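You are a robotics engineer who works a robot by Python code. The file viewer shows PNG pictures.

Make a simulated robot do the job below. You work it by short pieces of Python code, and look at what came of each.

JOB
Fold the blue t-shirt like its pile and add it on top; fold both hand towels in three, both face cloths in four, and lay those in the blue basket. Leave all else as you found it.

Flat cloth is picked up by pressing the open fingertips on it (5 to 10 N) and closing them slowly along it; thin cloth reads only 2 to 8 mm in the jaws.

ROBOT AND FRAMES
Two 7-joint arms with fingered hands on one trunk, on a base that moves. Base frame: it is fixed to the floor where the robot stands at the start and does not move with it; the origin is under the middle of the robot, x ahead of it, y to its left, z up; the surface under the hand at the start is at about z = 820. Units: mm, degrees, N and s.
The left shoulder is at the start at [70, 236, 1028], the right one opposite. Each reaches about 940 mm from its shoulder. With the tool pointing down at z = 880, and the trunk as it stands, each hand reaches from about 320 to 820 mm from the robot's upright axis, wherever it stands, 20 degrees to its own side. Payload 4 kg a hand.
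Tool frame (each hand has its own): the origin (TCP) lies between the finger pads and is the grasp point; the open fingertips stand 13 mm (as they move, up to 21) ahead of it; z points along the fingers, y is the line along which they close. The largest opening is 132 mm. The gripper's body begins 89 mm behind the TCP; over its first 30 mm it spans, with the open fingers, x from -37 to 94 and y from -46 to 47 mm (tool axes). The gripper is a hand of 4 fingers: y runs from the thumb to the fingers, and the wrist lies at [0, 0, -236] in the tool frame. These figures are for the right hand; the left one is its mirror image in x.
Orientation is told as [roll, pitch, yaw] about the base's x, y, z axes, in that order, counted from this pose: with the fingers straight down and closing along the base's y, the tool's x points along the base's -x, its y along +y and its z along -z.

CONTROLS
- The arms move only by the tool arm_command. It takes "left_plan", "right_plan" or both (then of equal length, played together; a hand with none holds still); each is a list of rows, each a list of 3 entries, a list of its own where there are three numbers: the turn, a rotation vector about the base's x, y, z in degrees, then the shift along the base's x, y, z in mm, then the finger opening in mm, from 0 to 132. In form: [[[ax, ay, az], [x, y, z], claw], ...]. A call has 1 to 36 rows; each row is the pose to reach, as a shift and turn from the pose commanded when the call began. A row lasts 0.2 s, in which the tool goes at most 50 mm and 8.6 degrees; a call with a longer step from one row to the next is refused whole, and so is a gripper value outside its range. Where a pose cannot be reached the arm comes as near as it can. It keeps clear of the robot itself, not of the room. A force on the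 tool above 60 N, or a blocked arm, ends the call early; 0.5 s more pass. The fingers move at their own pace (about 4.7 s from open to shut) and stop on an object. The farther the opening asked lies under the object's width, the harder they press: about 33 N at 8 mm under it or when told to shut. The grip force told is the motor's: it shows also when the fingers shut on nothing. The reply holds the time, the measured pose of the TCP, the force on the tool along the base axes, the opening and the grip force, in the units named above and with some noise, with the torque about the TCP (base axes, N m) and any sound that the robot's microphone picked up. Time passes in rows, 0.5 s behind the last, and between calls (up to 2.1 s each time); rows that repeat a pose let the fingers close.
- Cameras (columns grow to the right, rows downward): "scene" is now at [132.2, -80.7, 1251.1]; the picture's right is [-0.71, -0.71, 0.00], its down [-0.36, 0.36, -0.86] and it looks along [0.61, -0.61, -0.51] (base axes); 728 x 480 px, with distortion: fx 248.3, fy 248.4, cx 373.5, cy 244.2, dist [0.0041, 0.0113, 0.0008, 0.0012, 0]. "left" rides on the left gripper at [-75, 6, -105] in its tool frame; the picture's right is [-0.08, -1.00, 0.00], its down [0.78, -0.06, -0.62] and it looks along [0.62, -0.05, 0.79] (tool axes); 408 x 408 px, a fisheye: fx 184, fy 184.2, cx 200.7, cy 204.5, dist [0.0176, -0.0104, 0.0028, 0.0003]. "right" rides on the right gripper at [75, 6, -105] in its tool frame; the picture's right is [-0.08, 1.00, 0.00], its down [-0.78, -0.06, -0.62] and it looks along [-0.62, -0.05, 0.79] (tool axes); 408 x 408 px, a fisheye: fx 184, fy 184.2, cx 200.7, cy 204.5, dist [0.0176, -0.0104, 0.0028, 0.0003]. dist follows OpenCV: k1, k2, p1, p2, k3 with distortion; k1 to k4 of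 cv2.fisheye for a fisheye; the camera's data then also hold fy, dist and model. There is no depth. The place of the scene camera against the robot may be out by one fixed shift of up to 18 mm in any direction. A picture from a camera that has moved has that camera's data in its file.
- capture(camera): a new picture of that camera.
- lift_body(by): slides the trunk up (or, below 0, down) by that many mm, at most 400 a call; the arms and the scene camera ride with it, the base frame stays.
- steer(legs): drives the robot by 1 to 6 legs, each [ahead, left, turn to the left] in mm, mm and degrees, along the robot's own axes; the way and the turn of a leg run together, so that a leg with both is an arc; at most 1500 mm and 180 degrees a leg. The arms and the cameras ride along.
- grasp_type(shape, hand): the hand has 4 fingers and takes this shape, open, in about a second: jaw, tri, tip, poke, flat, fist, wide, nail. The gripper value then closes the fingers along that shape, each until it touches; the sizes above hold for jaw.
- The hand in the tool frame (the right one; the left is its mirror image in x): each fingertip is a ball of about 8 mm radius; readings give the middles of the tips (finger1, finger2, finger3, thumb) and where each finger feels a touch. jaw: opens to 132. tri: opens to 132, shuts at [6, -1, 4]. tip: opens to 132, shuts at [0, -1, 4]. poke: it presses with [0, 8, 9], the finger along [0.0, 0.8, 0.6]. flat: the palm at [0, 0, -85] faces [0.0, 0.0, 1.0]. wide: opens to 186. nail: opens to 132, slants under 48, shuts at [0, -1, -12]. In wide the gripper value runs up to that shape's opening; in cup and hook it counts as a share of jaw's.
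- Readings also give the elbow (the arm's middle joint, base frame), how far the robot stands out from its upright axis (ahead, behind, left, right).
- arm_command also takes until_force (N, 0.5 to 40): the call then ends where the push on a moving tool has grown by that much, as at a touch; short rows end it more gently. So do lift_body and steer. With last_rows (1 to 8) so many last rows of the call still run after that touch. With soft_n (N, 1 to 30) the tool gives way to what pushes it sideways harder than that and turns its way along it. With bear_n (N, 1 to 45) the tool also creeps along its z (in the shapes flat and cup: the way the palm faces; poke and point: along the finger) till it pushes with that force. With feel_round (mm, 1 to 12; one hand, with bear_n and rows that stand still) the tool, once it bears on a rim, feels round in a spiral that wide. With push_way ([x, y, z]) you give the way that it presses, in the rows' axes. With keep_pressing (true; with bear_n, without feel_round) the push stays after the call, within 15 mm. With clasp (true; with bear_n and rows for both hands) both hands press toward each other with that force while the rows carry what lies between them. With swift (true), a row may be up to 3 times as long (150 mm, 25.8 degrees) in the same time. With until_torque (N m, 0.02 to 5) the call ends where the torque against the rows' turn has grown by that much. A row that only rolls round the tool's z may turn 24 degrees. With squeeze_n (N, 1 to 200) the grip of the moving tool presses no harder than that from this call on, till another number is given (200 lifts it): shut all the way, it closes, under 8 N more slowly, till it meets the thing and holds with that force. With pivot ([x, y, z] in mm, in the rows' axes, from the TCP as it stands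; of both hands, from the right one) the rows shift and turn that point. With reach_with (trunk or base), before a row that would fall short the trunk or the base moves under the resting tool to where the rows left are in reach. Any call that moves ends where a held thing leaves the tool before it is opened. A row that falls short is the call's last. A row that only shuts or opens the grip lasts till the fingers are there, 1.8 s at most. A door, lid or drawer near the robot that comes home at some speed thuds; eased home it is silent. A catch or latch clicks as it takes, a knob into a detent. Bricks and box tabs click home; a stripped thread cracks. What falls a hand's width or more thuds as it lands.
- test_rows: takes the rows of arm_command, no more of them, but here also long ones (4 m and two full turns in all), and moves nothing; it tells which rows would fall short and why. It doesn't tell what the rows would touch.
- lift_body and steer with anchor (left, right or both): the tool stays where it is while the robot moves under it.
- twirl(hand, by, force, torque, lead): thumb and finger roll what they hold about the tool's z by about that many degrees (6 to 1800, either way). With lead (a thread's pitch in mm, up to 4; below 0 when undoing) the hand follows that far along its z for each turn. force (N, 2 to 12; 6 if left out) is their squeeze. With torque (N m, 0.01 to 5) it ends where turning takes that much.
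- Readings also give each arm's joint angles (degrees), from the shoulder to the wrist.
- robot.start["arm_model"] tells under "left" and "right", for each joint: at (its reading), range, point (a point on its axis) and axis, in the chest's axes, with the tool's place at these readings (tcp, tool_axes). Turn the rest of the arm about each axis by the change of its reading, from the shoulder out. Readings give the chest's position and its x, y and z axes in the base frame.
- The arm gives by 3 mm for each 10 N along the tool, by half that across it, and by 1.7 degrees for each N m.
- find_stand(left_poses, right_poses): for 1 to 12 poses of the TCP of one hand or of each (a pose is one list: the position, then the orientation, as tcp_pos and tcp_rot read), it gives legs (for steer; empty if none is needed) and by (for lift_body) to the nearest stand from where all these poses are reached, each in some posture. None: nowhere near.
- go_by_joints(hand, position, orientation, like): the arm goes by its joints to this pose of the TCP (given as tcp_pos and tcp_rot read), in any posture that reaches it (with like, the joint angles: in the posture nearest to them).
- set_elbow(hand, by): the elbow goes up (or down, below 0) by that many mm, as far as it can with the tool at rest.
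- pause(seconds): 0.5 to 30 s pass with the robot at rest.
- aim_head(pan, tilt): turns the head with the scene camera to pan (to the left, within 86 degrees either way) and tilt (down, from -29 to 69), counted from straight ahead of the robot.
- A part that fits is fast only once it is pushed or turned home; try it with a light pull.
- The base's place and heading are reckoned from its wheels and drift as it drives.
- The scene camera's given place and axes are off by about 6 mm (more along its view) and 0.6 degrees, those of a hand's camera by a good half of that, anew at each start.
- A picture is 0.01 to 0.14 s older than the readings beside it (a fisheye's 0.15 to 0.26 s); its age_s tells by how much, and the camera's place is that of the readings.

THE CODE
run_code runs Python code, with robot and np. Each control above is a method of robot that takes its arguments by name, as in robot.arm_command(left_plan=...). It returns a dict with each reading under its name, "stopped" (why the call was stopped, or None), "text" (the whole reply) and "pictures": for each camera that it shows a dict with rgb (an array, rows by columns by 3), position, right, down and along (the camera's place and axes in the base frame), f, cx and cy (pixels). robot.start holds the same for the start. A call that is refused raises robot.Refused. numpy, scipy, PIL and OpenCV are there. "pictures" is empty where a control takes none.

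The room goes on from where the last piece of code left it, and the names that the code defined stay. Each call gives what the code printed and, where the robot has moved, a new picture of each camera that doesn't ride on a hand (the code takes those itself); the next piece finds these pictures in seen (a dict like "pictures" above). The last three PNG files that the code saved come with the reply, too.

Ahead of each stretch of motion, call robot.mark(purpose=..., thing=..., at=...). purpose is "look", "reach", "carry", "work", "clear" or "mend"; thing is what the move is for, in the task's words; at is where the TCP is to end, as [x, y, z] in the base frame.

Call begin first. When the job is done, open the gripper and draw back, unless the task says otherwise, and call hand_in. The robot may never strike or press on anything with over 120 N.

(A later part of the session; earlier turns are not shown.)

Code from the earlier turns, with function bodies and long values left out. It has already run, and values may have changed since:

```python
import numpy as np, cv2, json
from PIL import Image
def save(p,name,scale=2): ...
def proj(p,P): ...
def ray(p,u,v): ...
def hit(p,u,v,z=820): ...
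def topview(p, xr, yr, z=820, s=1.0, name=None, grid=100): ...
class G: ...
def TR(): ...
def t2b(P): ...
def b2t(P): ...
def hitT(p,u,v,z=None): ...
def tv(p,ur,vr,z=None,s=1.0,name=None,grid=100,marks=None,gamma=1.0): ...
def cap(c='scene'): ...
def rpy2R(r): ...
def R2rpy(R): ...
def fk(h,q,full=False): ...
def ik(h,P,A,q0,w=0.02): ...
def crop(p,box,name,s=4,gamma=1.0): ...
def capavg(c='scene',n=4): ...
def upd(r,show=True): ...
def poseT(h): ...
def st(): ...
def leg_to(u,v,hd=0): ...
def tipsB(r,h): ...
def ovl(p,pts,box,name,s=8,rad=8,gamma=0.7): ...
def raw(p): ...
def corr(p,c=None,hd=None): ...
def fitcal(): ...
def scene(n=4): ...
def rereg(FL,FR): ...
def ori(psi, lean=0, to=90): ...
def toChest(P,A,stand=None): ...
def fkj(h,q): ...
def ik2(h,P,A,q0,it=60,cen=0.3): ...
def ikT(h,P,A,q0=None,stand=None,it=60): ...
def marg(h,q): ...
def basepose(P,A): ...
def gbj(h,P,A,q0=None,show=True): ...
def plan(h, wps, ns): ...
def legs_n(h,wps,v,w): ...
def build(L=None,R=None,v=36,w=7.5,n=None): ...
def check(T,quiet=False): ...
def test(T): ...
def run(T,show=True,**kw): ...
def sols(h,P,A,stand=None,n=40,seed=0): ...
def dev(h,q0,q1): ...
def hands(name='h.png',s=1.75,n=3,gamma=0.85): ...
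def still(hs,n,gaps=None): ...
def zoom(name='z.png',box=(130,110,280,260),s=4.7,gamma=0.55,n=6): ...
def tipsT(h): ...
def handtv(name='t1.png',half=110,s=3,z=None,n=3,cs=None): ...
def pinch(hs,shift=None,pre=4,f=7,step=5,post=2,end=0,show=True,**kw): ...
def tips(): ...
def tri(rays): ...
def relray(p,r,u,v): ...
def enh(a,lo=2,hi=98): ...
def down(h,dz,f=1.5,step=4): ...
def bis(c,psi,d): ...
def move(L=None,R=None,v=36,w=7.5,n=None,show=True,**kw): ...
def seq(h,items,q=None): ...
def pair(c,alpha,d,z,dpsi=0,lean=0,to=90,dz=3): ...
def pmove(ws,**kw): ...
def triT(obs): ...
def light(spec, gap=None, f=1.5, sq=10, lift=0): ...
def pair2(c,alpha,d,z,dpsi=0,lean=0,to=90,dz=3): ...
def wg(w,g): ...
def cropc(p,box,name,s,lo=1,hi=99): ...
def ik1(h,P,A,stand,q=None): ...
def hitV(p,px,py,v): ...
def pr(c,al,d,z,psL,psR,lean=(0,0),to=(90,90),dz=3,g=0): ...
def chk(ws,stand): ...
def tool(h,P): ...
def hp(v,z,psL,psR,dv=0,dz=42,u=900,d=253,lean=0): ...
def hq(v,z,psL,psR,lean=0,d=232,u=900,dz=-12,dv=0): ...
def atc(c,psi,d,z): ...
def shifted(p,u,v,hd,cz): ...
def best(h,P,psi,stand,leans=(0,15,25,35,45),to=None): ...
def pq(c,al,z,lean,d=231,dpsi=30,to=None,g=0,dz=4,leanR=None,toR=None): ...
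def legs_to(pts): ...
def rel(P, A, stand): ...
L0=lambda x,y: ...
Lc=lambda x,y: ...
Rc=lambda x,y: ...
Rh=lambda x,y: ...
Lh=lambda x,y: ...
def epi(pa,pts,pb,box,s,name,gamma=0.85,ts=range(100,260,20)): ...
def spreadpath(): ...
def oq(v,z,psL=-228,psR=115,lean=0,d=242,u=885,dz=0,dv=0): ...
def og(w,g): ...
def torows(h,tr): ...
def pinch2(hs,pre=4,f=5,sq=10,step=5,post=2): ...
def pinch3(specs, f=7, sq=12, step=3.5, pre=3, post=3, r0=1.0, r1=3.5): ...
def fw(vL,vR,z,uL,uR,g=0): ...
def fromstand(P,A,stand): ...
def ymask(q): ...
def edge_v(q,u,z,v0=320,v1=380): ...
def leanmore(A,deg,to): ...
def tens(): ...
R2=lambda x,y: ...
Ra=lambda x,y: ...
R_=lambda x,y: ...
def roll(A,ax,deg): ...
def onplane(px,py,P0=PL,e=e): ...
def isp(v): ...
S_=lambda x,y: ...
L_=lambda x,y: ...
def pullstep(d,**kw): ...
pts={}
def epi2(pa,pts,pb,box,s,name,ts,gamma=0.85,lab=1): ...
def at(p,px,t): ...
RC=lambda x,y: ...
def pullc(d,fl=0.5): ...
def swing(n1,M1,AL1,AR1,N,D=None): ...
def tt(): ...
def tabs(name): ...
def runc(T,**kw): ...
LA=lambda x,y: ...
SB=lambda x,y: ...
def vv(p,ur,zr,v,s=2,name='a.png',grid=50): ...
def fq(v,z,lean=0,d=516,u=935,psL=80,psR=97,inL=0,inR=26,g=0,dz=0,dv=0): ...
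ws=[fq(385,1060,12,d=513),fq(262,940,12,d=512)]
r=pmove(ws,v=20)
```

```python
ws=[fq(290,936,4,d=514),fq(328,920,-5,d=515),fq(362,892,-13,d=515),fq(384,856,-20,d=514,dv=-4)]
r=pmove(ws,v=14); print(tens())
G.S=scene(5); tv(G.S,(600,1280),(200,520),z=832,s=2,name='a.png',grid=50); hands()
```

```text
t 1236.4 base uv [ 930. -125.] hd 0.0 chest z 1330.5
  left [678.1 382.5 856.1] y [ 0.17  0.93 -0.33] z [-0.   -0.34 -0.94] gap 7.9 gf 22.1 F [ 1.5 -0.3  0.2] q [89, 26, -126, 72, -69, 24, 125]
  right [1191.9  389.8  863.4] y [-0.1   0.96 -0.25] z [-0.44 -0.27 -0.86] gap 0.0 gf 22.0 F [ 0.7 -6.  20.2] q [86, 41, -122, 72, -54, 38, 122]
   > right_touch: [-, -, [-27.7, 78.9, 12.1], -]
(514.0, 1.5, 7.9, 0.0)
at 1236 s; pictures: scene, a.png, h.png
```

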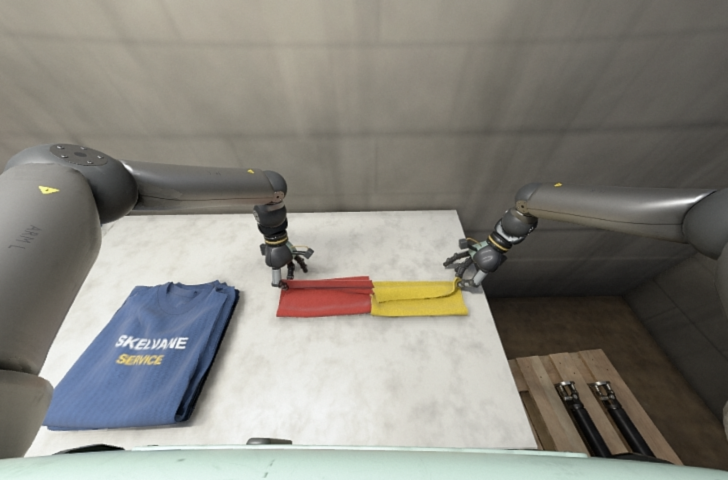

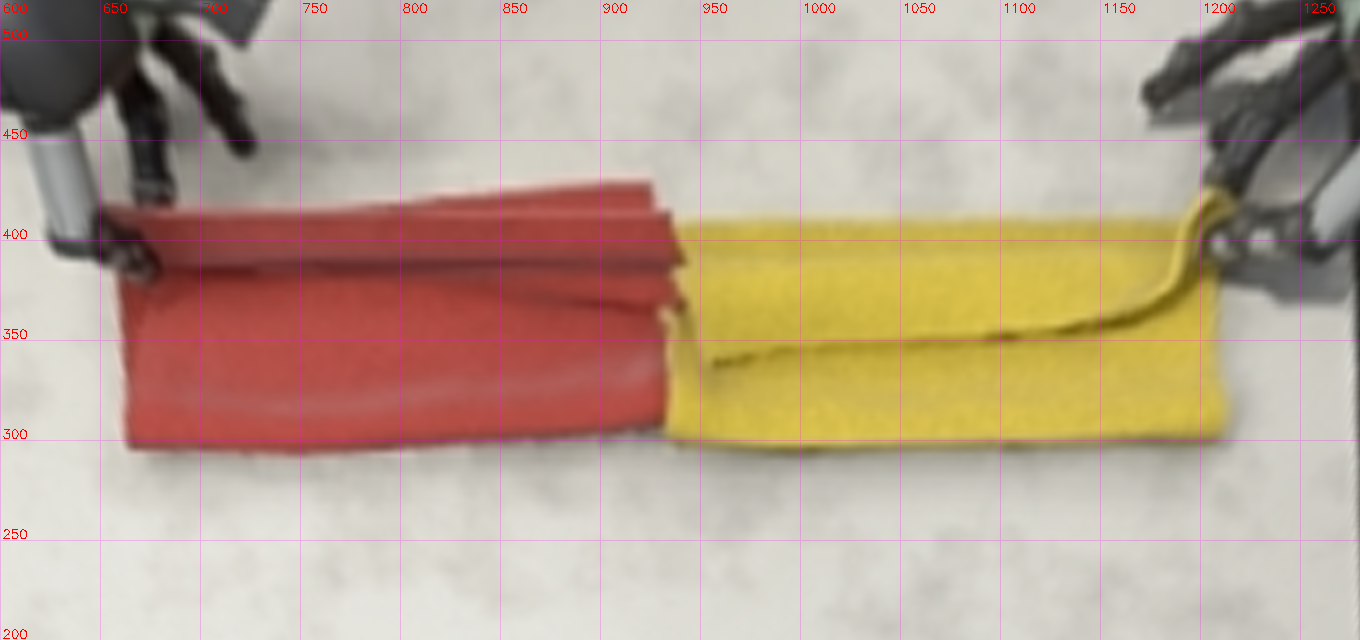

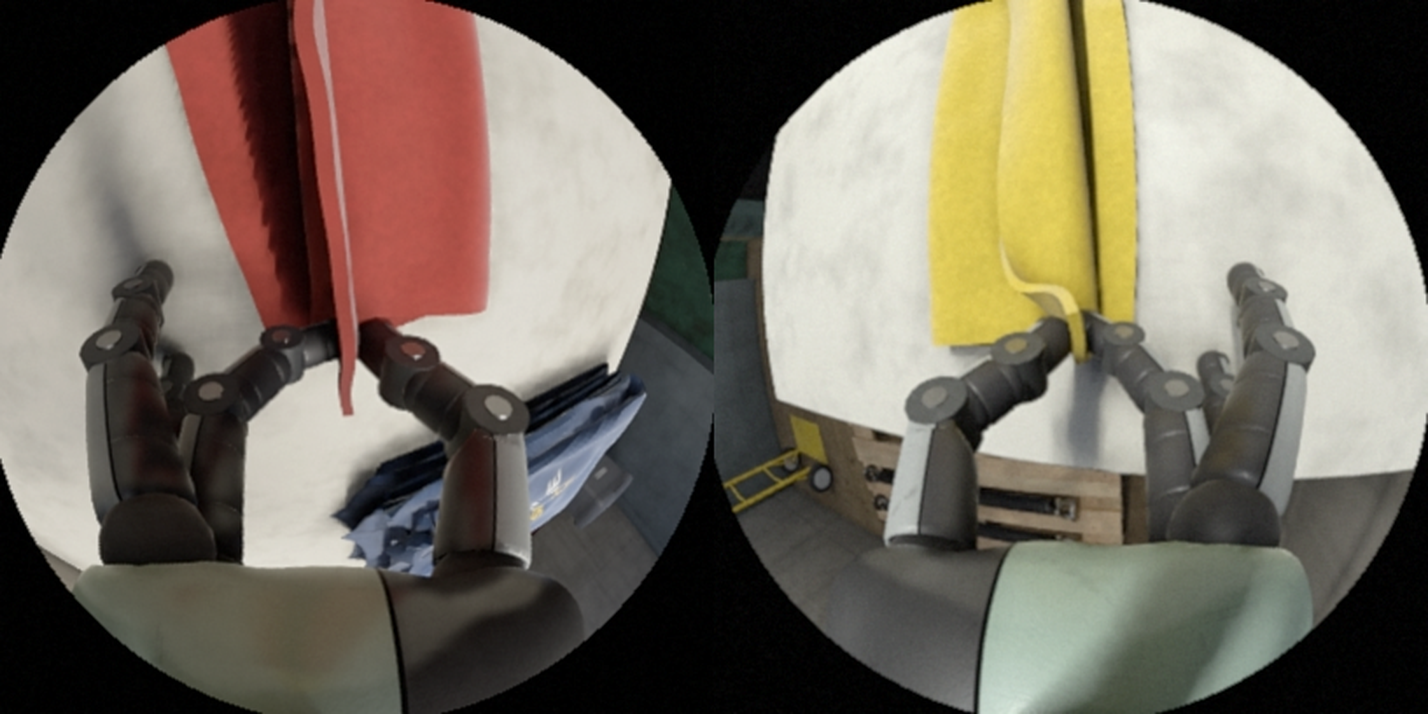

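```python
G.L=capavg('left',3); G.R=capavg('right',3)
a=tv(G.L,(630,950),(240,460),z=822,s=2.2,grid=20,gamma=0.8); b=tv(G.R,(920,1240),(240,460),z=822,s=2.2,grid=20,gamma=0.9)
c=tv(G.S,(630,950),(240,460),z=822,s=2.2,grid=20,gamma=0.8); d=tv(G.S,(920,1240),(240,460),z=822,s=2.2,grid=20,gamma=0.9)
h=min(a.shape[0],c.shape[0]); w=min(a.shape[1],b.shape[1])
Image.fromarray(np.vstack([np.hstack([a[:h,:w],b[:h,:w]]),np.hstack([c[:h,:w],d[:h,:w]])])).save('a.png')
print(b2t(G.L['position']).round(),b2t(G.R['position']).round(),b2t(G.S['position']).round(),G.z); print(tipsT('left').round(),tipsT('right').round())
```

```text
[753. 410. 957.] [1170.  425.  986.] [ 936.   16. 1514.] 822.0
[[714. 450. 828.]
 [679. 386. 853.]
 [669. 457. 825.]
 [676. 372. 857.]] [[1162.  464.  852.]
 [1187.  398.  853.]
 [1202.  457.  829.]
 [1192.  388.  862.]]
at 1236 s; pictures: a.png
```

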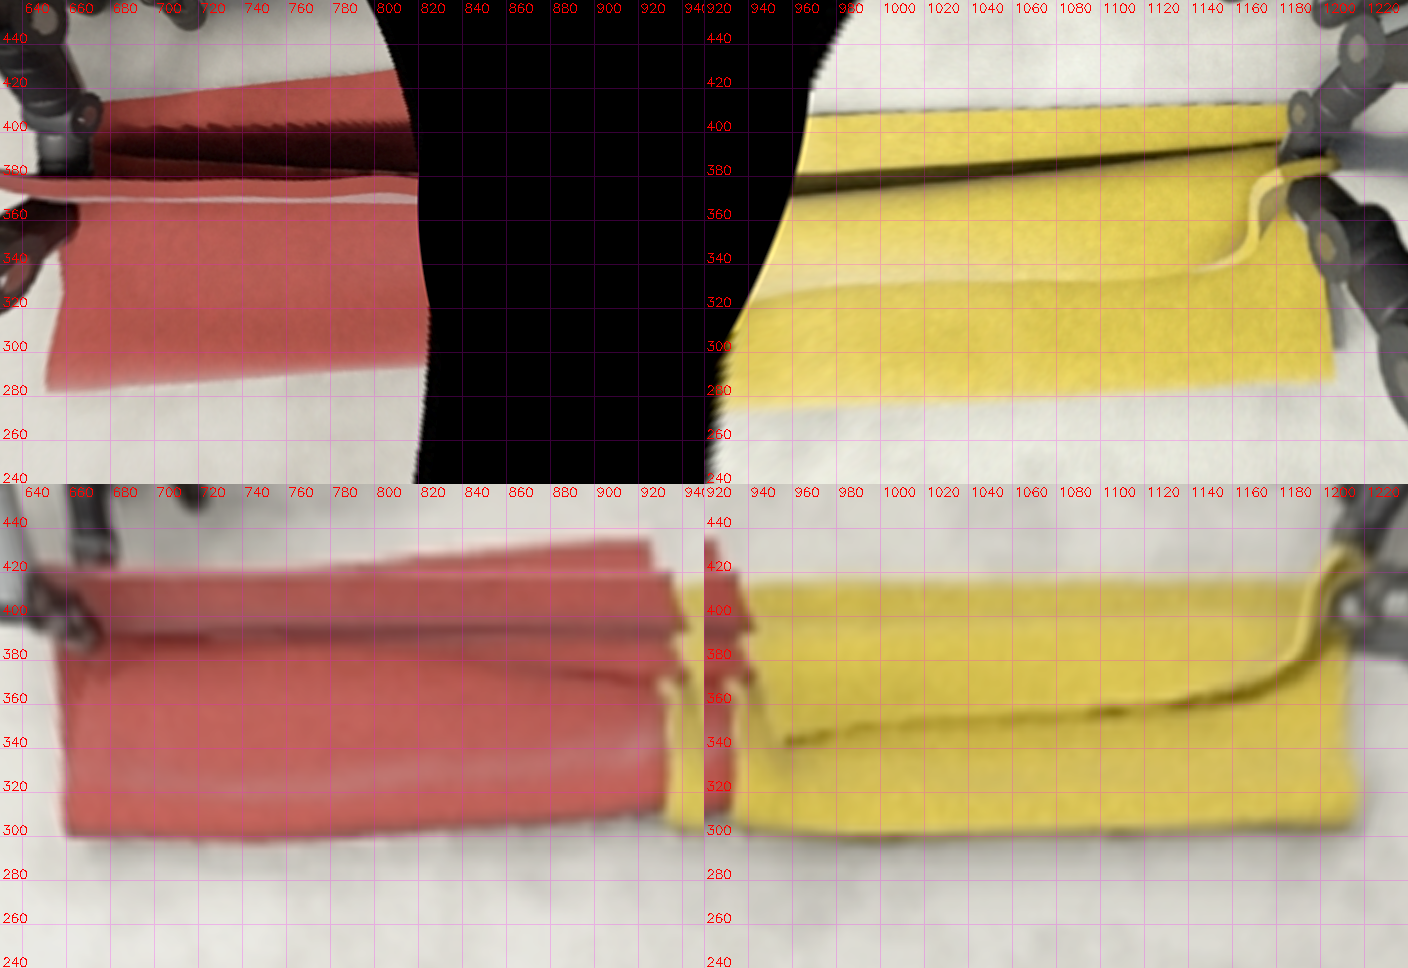

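```python
robot.mark(purpose='mend',thing='face cloths (first fold)',at=t2b((1192,345,862)).tolist())
ws=[fq(365,900,-10,d=515),fq(300,930,2,d=514),fq(243,915,12,d=513),fq(238,893,12,d=513)]
PR,AR_=poseT('right')
r=pmove(ws,v=16); print(tens())
G.S=scene(4); tv(G.S,(600,1280),(160,480),z=822,s=2,name='a.png',grid=50); hands()
```

```text
t 1240.3 base uv [ 930. -125.] hd 0.0 chest z 1331.3
  left [677.8 238.5 892.7] y [0.18 0.96 0.2 ] z [-0.    0.21 -0.98] gap 7.9 gf 22.5 F [ 1.4  0.  -0.2] q [89, 59, -122, 136, -62, -34, 150]
  right [1191.9  235.3  885.2] y [-0.12  0.97  0.22] z [-0.44  0.15 -0.89] gap 0.0 gf 21.6 F [-1.  -0.4  0.3] q [86, 81, -124, 127, -35, -6, 114]
(514.2, 1.4, 7.9, 0.0)
at 1240 s; pictures: scene, a.png, h.png
```

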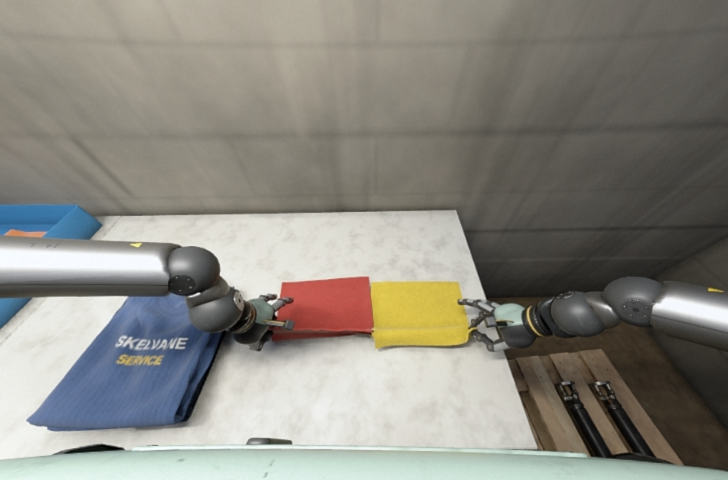

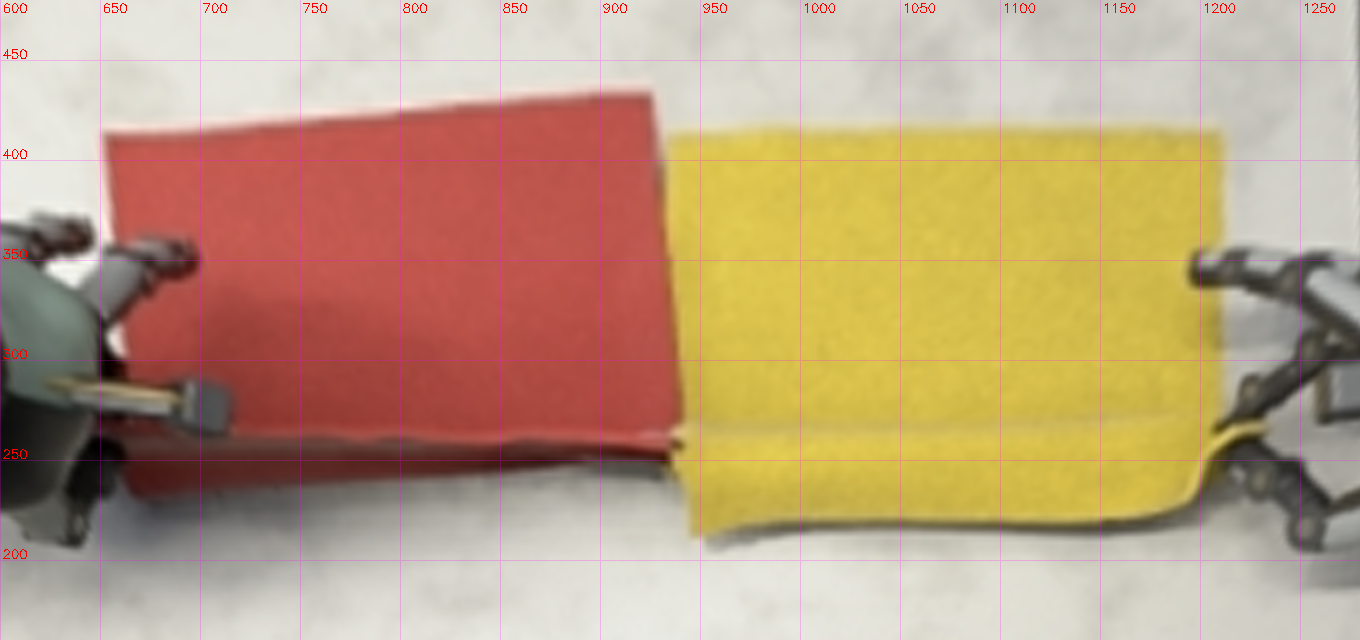

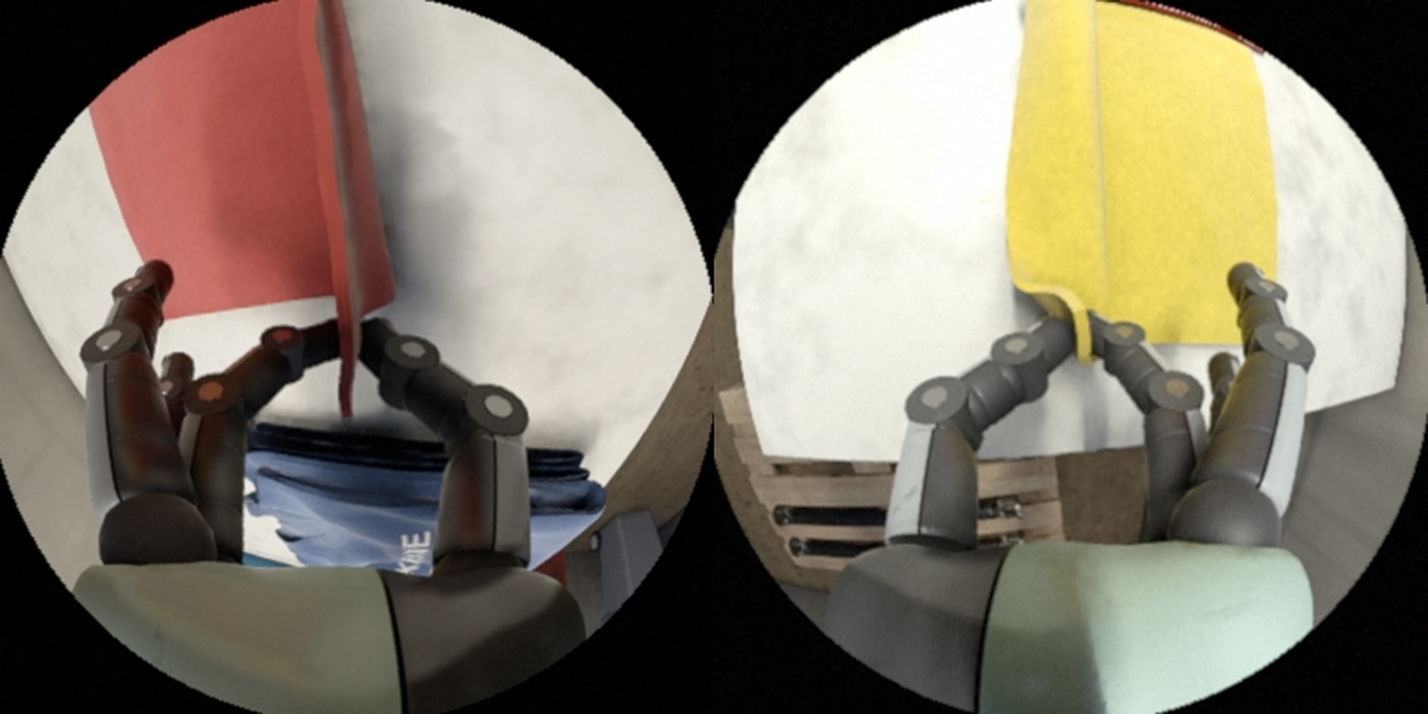

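```python
ws=[fq(275,893,4,d=514),fq(312,880,-4,d=515),fq(338,862,-8,d=515,inR=20)]
r=pmove(ws,v=12); print(tens())
def four(name='a.png',vr=(240,460)):
    G.S=scene(4); G.L=capavg('left',3); G.R=capavg('right',3)
    a=tv(G.L,(630,950),vr,z=822,s=2.2,grid=20,gamma=0.8); b=tv(G.R,(920,1240),vr,z=822,s=2.2,grid=20,gamma=0.9)
    c=tv(G.S,(630,950),vr,z=822,s=2.2,grid=20,gamma=0.8); d=tv(G.S,(920,1240),vr,z=822,s=2.2,grid=20,gamma=0.9)
    h=min(a.shape[0],c.shape[0]); w=min(a.shape[1],b.shape[1])
    Image.fromarray(np.vstack([np.hstack([a[:h,:w],b[:h,:w]]),np.hstack([c[:h,:w],d[:h,:w]])])).save(name)
four(); hands()
```

```text
t 1243.7 base uv [ 930. -125.] hd 0.0 chest z 1331.8
  left [677.1 337.7 861. ] y [ 0.17  0.98 -0.13] z [-0.   -0.13 -0.99] gap 7.9 gf 22.3 F [ 1.7 -0.1 -0.1] q [88, 42, -118, 99, -66, 1, 136]
  right [1192.2  337.9  862. ] y [-0.11  0.99 -0.1 ] z [-0.34 -0.13 -0.93] gap 0.0 gf 21.6 F [-1.7 -0.6  0.2] q [87, 54, -118, 97, -52, 14, 127]
(515.1, 1.7, 7.9, 0.0)
at 1244 s; pictures: scene, a.png, h.png
```

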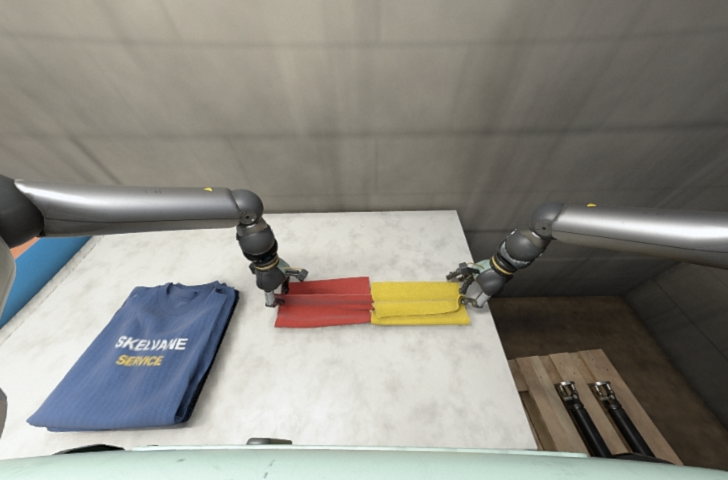

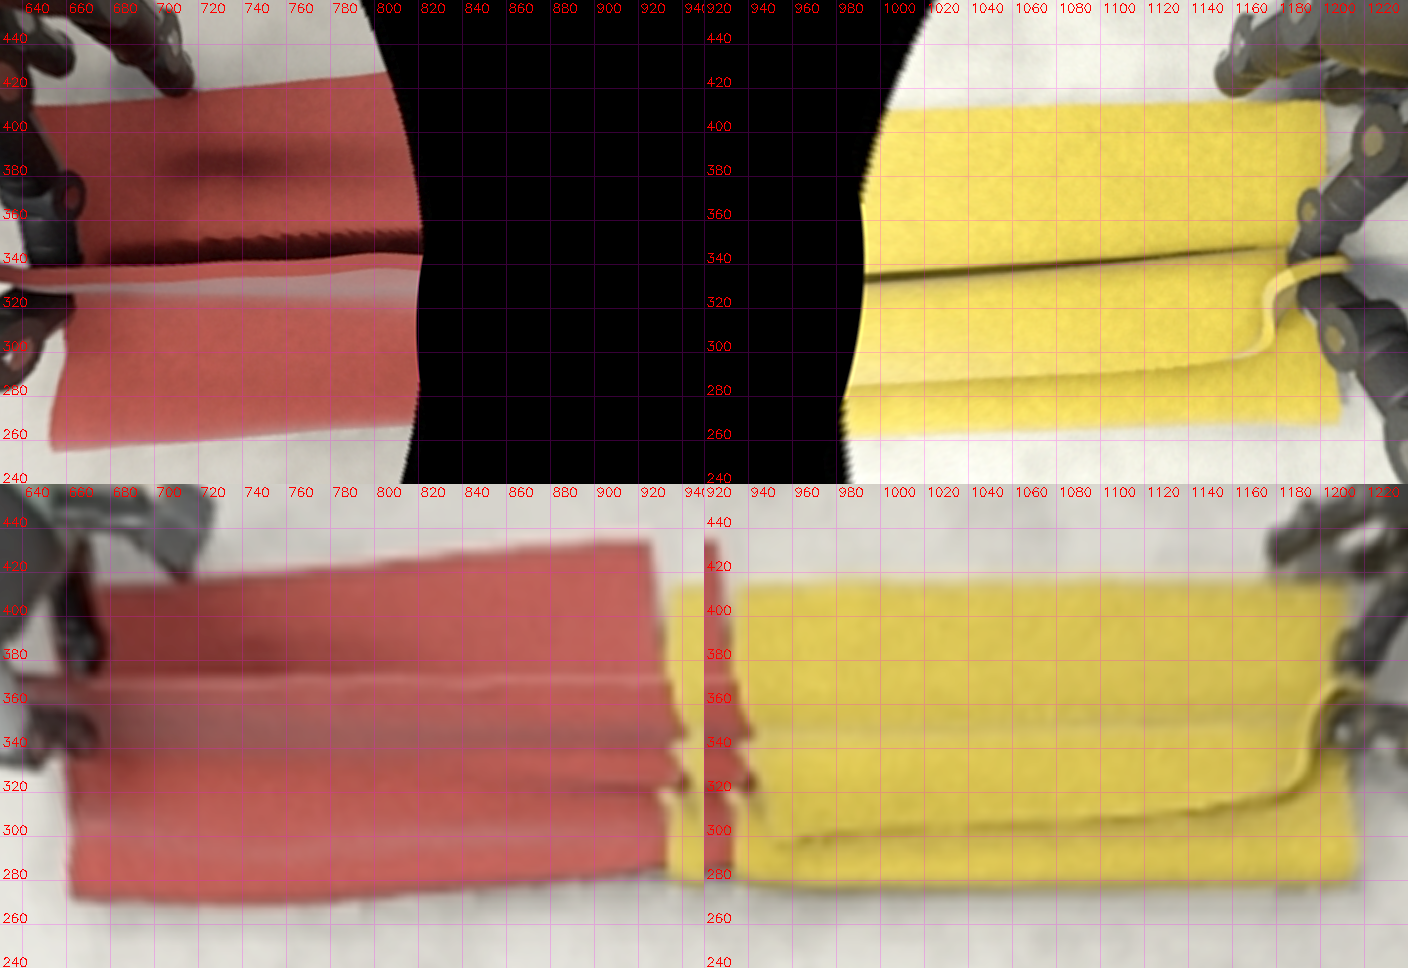

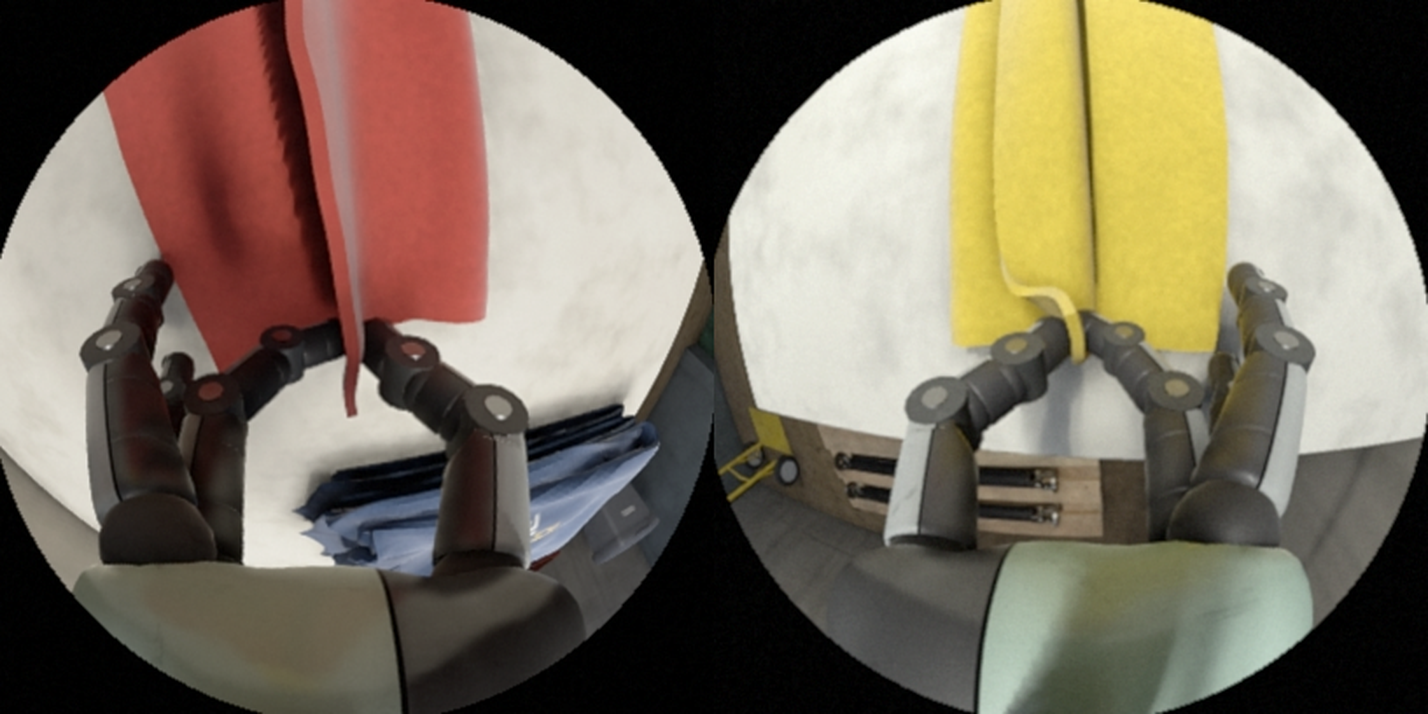

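```python
robot.mark(purpose='clear',thing='face cloths (first fold)',at=t2b((1160,430,900)).tolist())
AL1=fq(0,0,-4)[0][1]; AR1=fq(0,0,-4,inR=20)[1][1]
WL=[((677,348,860),AL1,0),((677,352,860),AL1,30),((680,385,862),AL1,34),((682,418,866),AL1,34),((690,420,920),AL1,34)]
WR=[((1192,340,861),AR1,0),((1190,342,860),AR1,30),((1168,372,862),AR1,34),((1155,418,868),AR1,34),((1160,420,920),AR1,34)]
r=move(L=WL,R=WR,v=14,n=[2,5,3,3,3])
G.S=scene(4); tv(G.S,(600,1280),(200,500),z=830,s=2,name='a.png',grid=50); hands()
```

```text
t 1249.6 base uv [ 930. -125.] hd 0.0 chest z 1330.1
  left [690.4 419.1 920.6] y [ 0.17  0.98 -0.07] z [-0.   -0.08 -1.  ] gap 31.9 gf 0.0 F [ 0.2 -0.  -0.1] q [95, 36, -116, 90, -70, 8, 133]
  right [1160.2  420.4  919.8] y [-0.12  0.99 -0.03] z [-0.34 -0.07 -0.94] gap 33.7 gf 0.1 F [ 0.3 -0.4  0.5] q [93, 46, -116, 90, -55, 20, 129]
at 1250 s; pictures: scene, a.png, h.png
```

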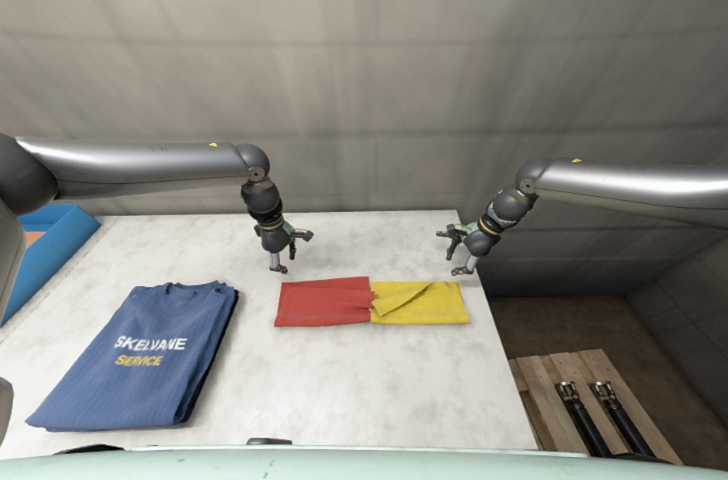

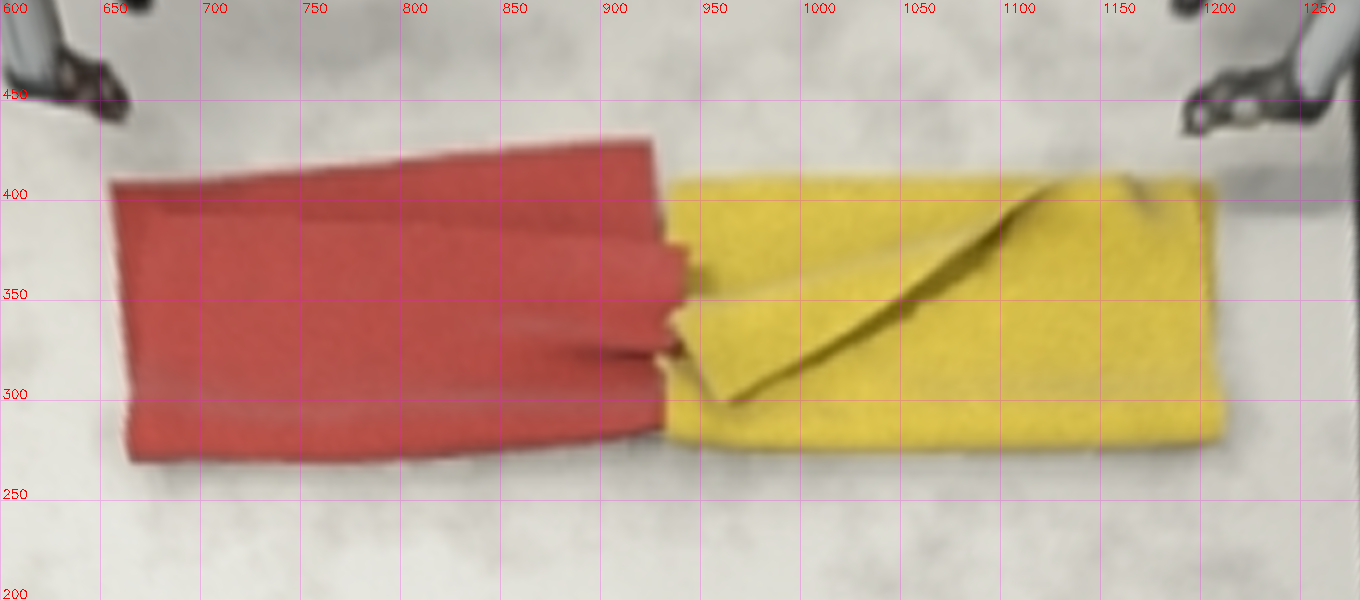

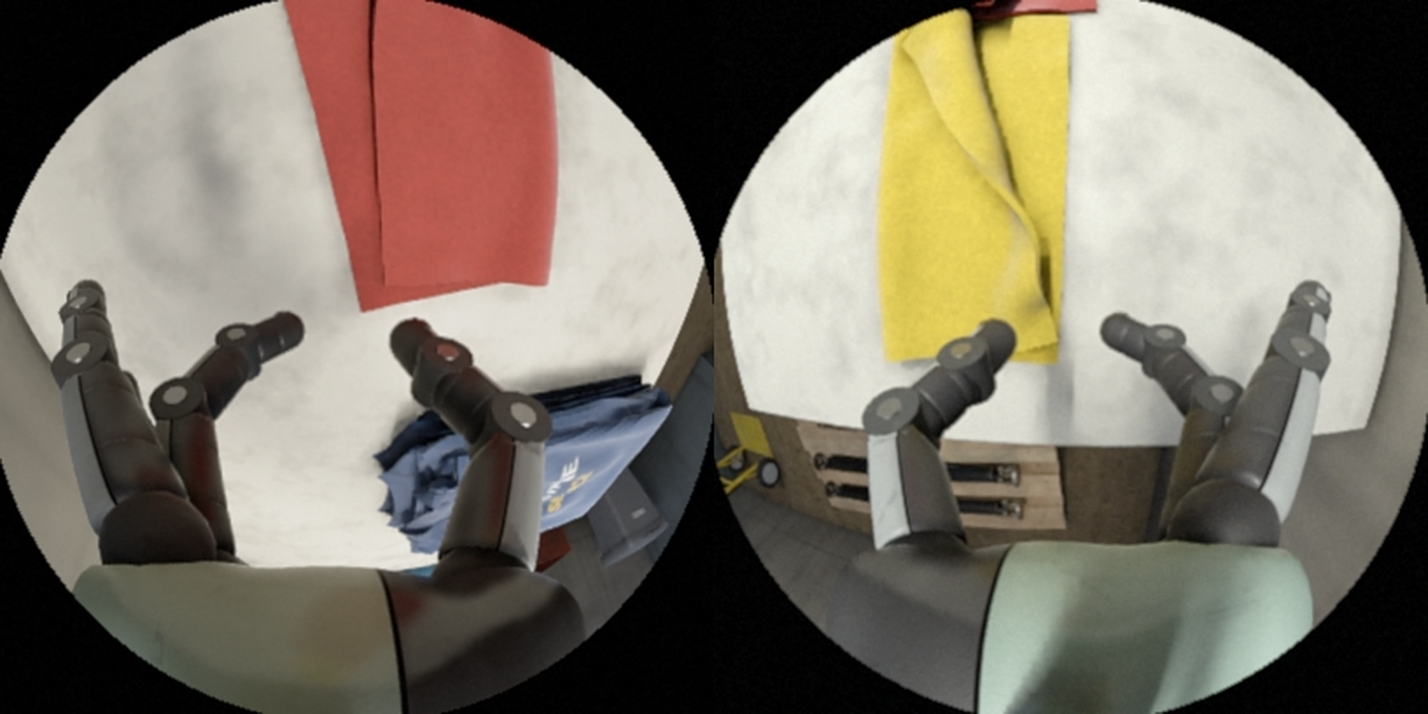

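```python
robot.mark(purpose='work',thing='yellow face cloth (turned-back rim)',at=t2b((985,445,880)).tolist())
A=leanmore(ori(100,8,180),15,90)
WR=[((1075,345,905),A,34),((1052,334,857),A,34),((1032,372,859),A,34),((1005,408,866),A,34),((985,448,876),A,34),((1010,440,950),A,34)]
r=move(R=WR[:2],v=22,show=False); print(tipsT('right').round(),r['right_force'])
r=move(R=WR[2:],v=13,n=[3,3,3,3])
G.S=scene(4); tv(G.S,(600,1280),(200,500),z=830,s=2,name='a.png',grid=50); hands()
```

```text
[[1014.  423.  899.]
 [1047.  359.  859.]
 [1058.  432.  897.]
 [1056.  309.  847.]] [-0.4, -0.1, 0.1]
t 1256.7 base uv [ 930. -125.] hd 0.0 chest z 1332.4
  left [690.1 419.2 920.7] y [ 0.17  0.98 -0.07] z [-0.   -0.08 -1.  ] gap 31.9 gf 0.1 F [0.  0.  0.1] q [95, 36, -116, 89, -70, 7, 133]
  right [1010.1  439.2  950.4] y [-0.17  0.94  0.28] z [-0.14  0.26 -0.96] gap 33.7 gf 0.1 F [ 0.3 -0.4  0.4] q [94, 28, -110, 103, -59, -13, 152]
at 1257 s; pictures: scene, a.png, h.png
```

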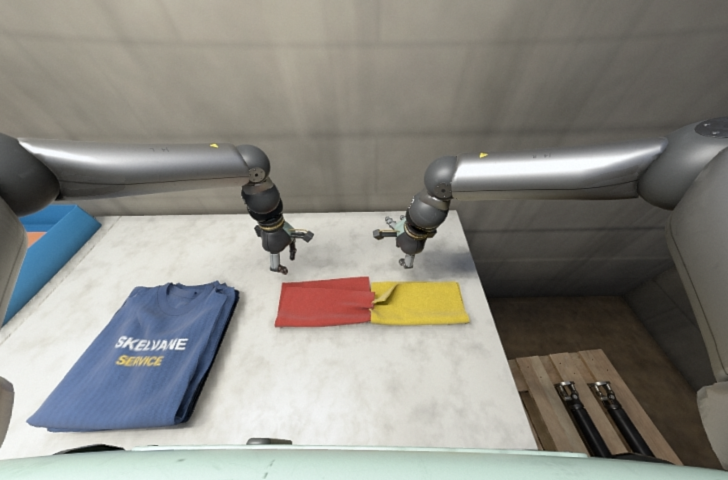

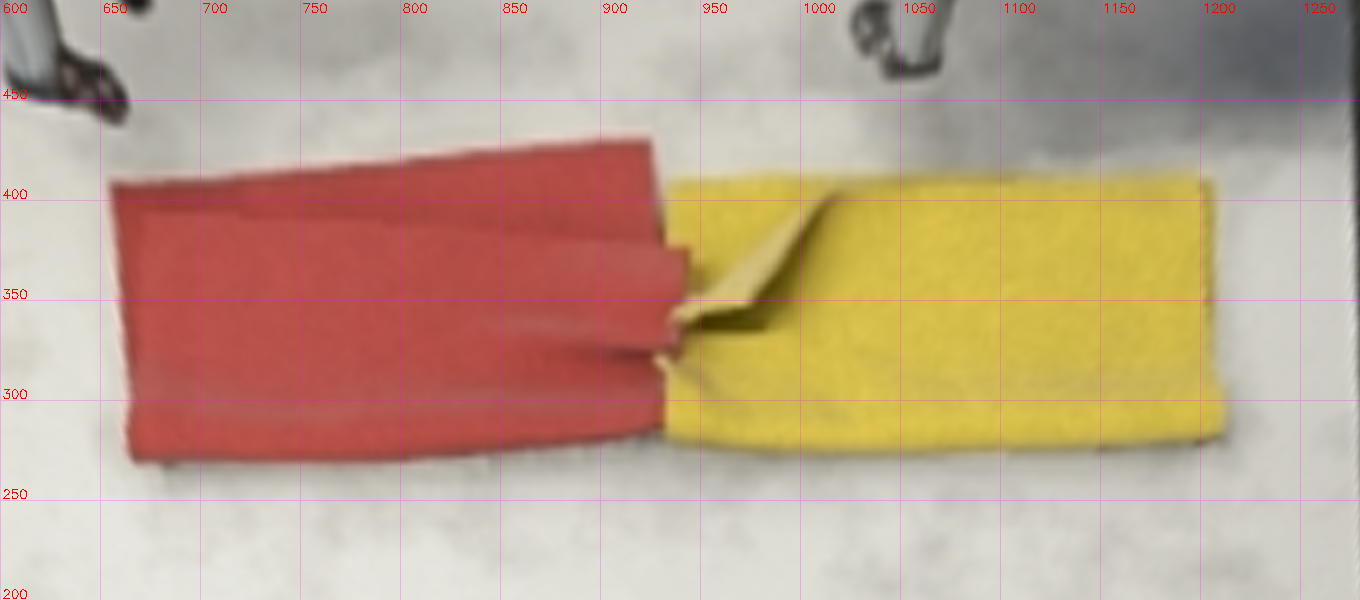

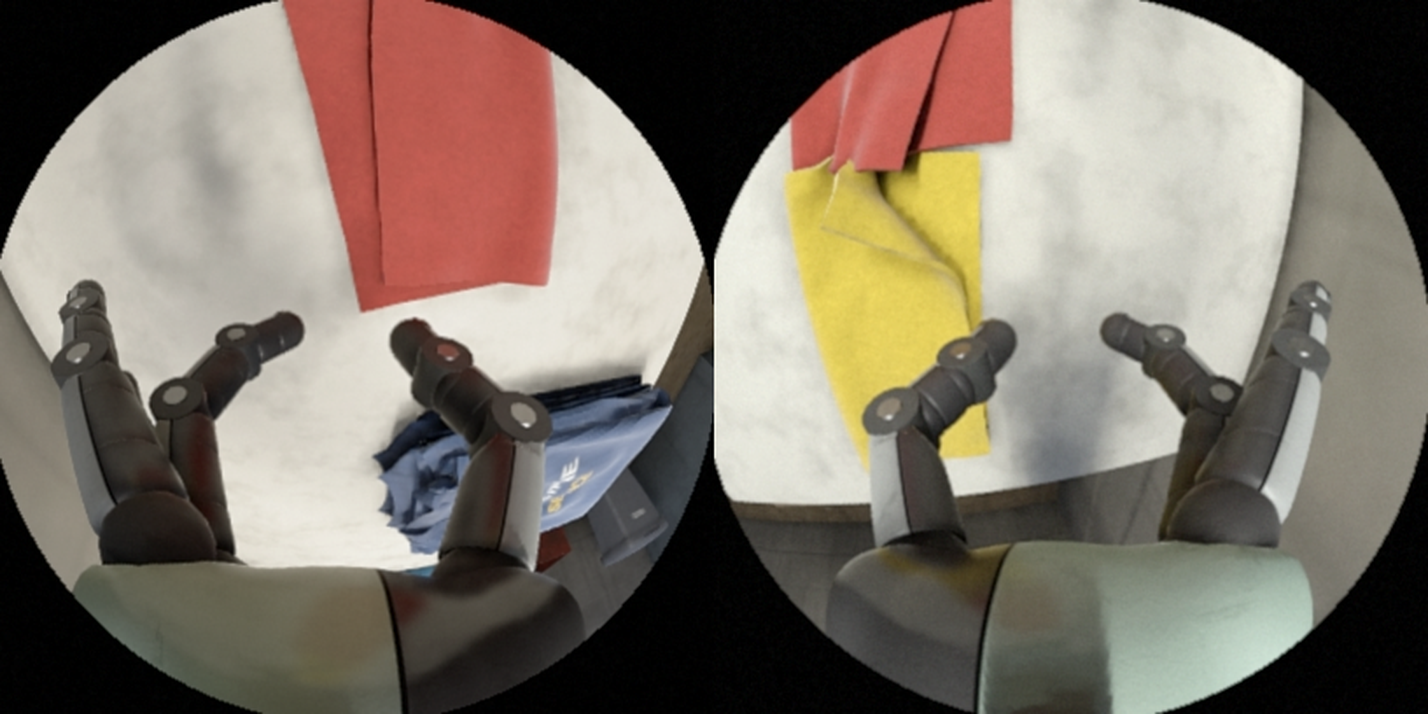

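```python
G.S=scene(8); G.R=capavg('right',6)
crop(G.R,(30,60,190,200),'c.png',6.5,1.1); crop(G.S,(350,268,420,330),'b.png',14,1.0)
```

```text
at 1257 s; pictures: c.png, b.png
```

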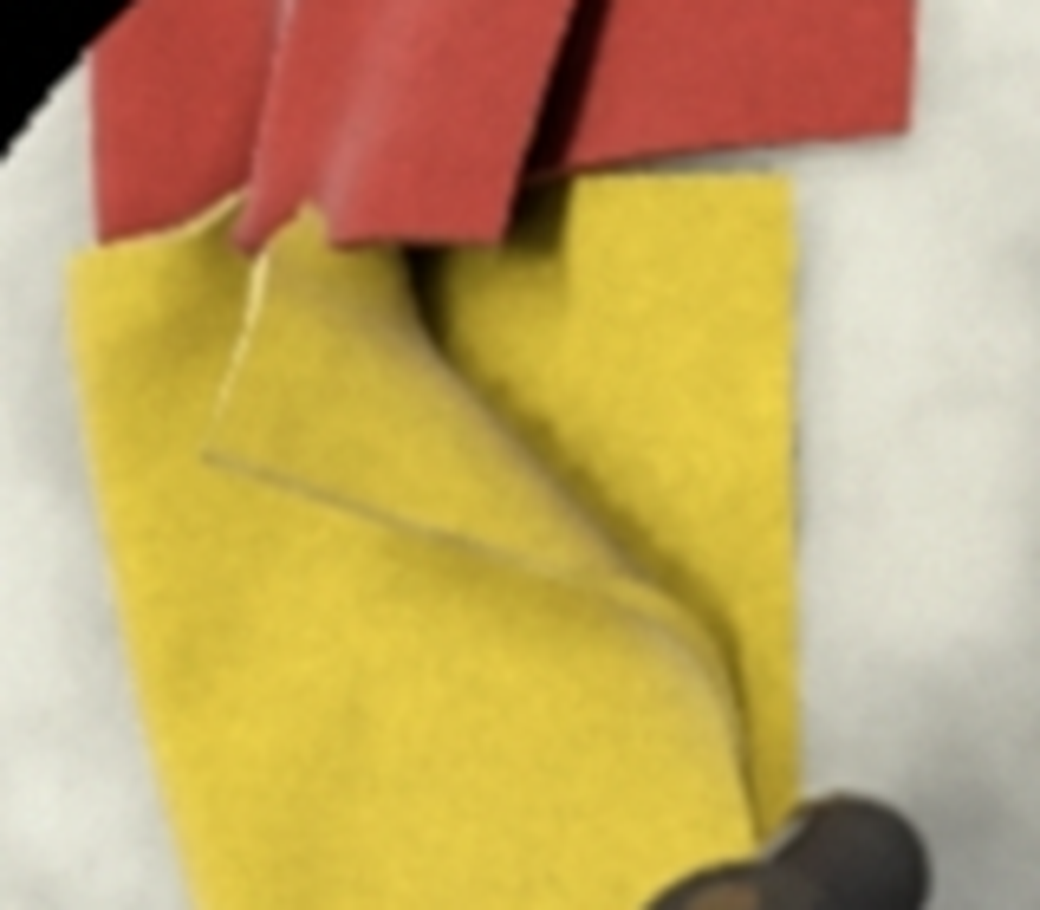

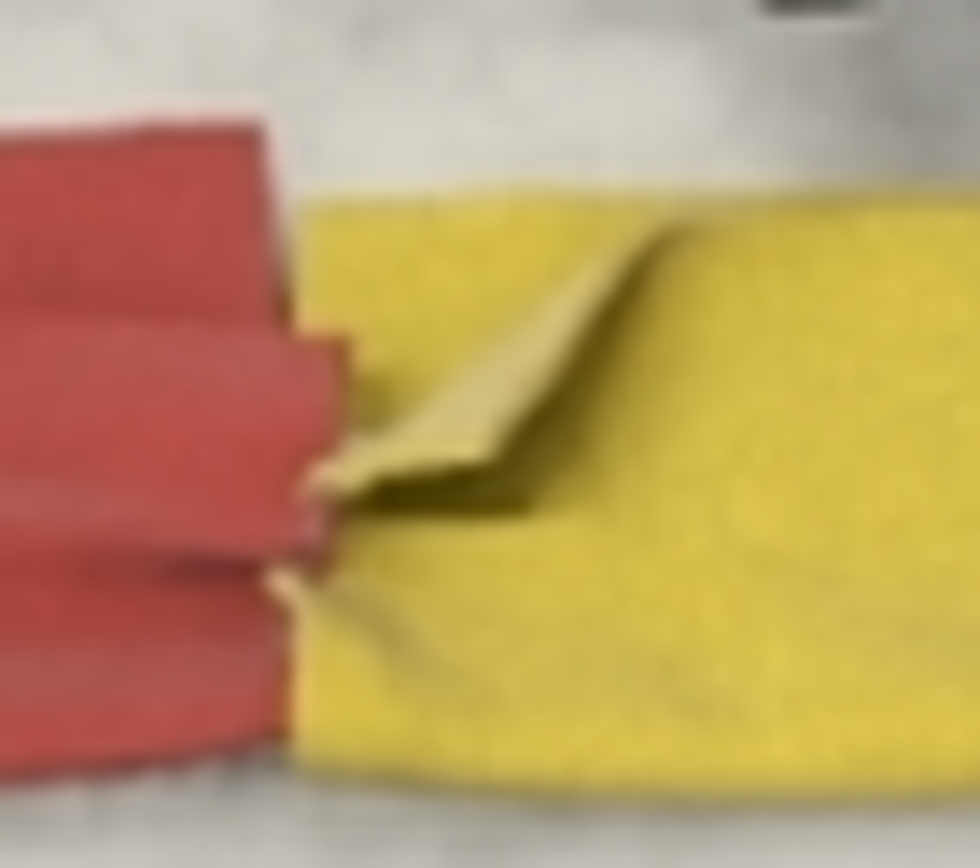

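```python
RC=lambda x,y:(30+x/6.5-.5,60+y/6.5-.5); SB=lambda x,y:(350+x/14-.5,268+y/14-.5)
for nm,a,b in [('B',RC(205,455),SB(492,458)),('tooth',RC(305,205),SB(305,482)),('tooth2',RC(245,190),SB(265,575)),('r2',RC(502,243),SB(348,340)),('r1',RC(910,130),SB(262,120)),('A',RC(790,175),SB(305,203)),('edge',RC(660,600),SB(670,225))]:
    P,e=triT([(G.R,*a),(G.S,*b)]); pts[nm]=P; print(nm,P,np.round(e,1))
```

```text
B [970. 321. 886.] [2. 2.]
tooth [933. 328. 860.] [1.7 1.7]
tooth2 [927. 313. 850.] [0.4 0.4]
r2 [943. 361. 858.] [1.3 1.3]
r1 [923. 426. 840.] [2.2 2.2]
A [932. 406. 837.] [2.6 2.6]
edge [1008.  387.  856.] [5.5 5.5]
at 1257 s; pictures: none, as the robot has not moved
```

```python
A=ori(122,36,122); tgt=np.array([966,334,868.])
WR=[(tgt-A[:,2]*62,A,24),(tgt-A[:,2]*28,A,22)]
seq('right',[((930,-125,0,1331),w[0].round(),w[1]) for w in WR+[(tgt,A,0)]])
robot.mark(purpose='reach',thing='yellow face cloth corner',at=t2b(tgt).tolist())
r=move(R=[((1005,360,945),leanmore(ori(112,8,180),26,105),28)]+WR,v=24)
G.R=capavg('right',3); G.S=scene(3); crop(G.R,(90,70,310,290),'c.png',4.4,1.1); crop(G.S,(350,260,440,340),'b.png',11,1.0)
```

```text
right (930, -125, 0, 1331) [985. 303. 918.] err 0 0 m 13 [74, 42, -110, 131, -40, -54, 122]
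   right (930, -125, 0, 1331) [975. 320. 891.] err 0 0 m 19 [66, 42, -104, 125, -35, -54, 111]
   right (930, -125, 0, 1331) [966. 334. 868.] err 0 0 m 24 [61, 40, -101, 120, -30, -53, 104]
t 1259.0 base uv [ 930. -125.] hd 0.0 chest z 1332.1
  left [690.1 419.4 920.5] y [ 0.17  0.98 -0.07] z [-0.   -0.08 -1.  ] gap 31.9 gf 0.1 F [-0.3 -0.2  0.1] q [95, 36, -116, 89, -70, 7, 133]
  right [975.5 320.1 890.6] y [-0.43  0.69  0.58] z [-0.31  0.49 -0.81] gap 19.8 gf 0.1 F [ 0.  -0.3  0. ] q [81, 35, -121, 126, -30, -52, 122]
at 1259 s; pictures: scene, c.png, b.png
```

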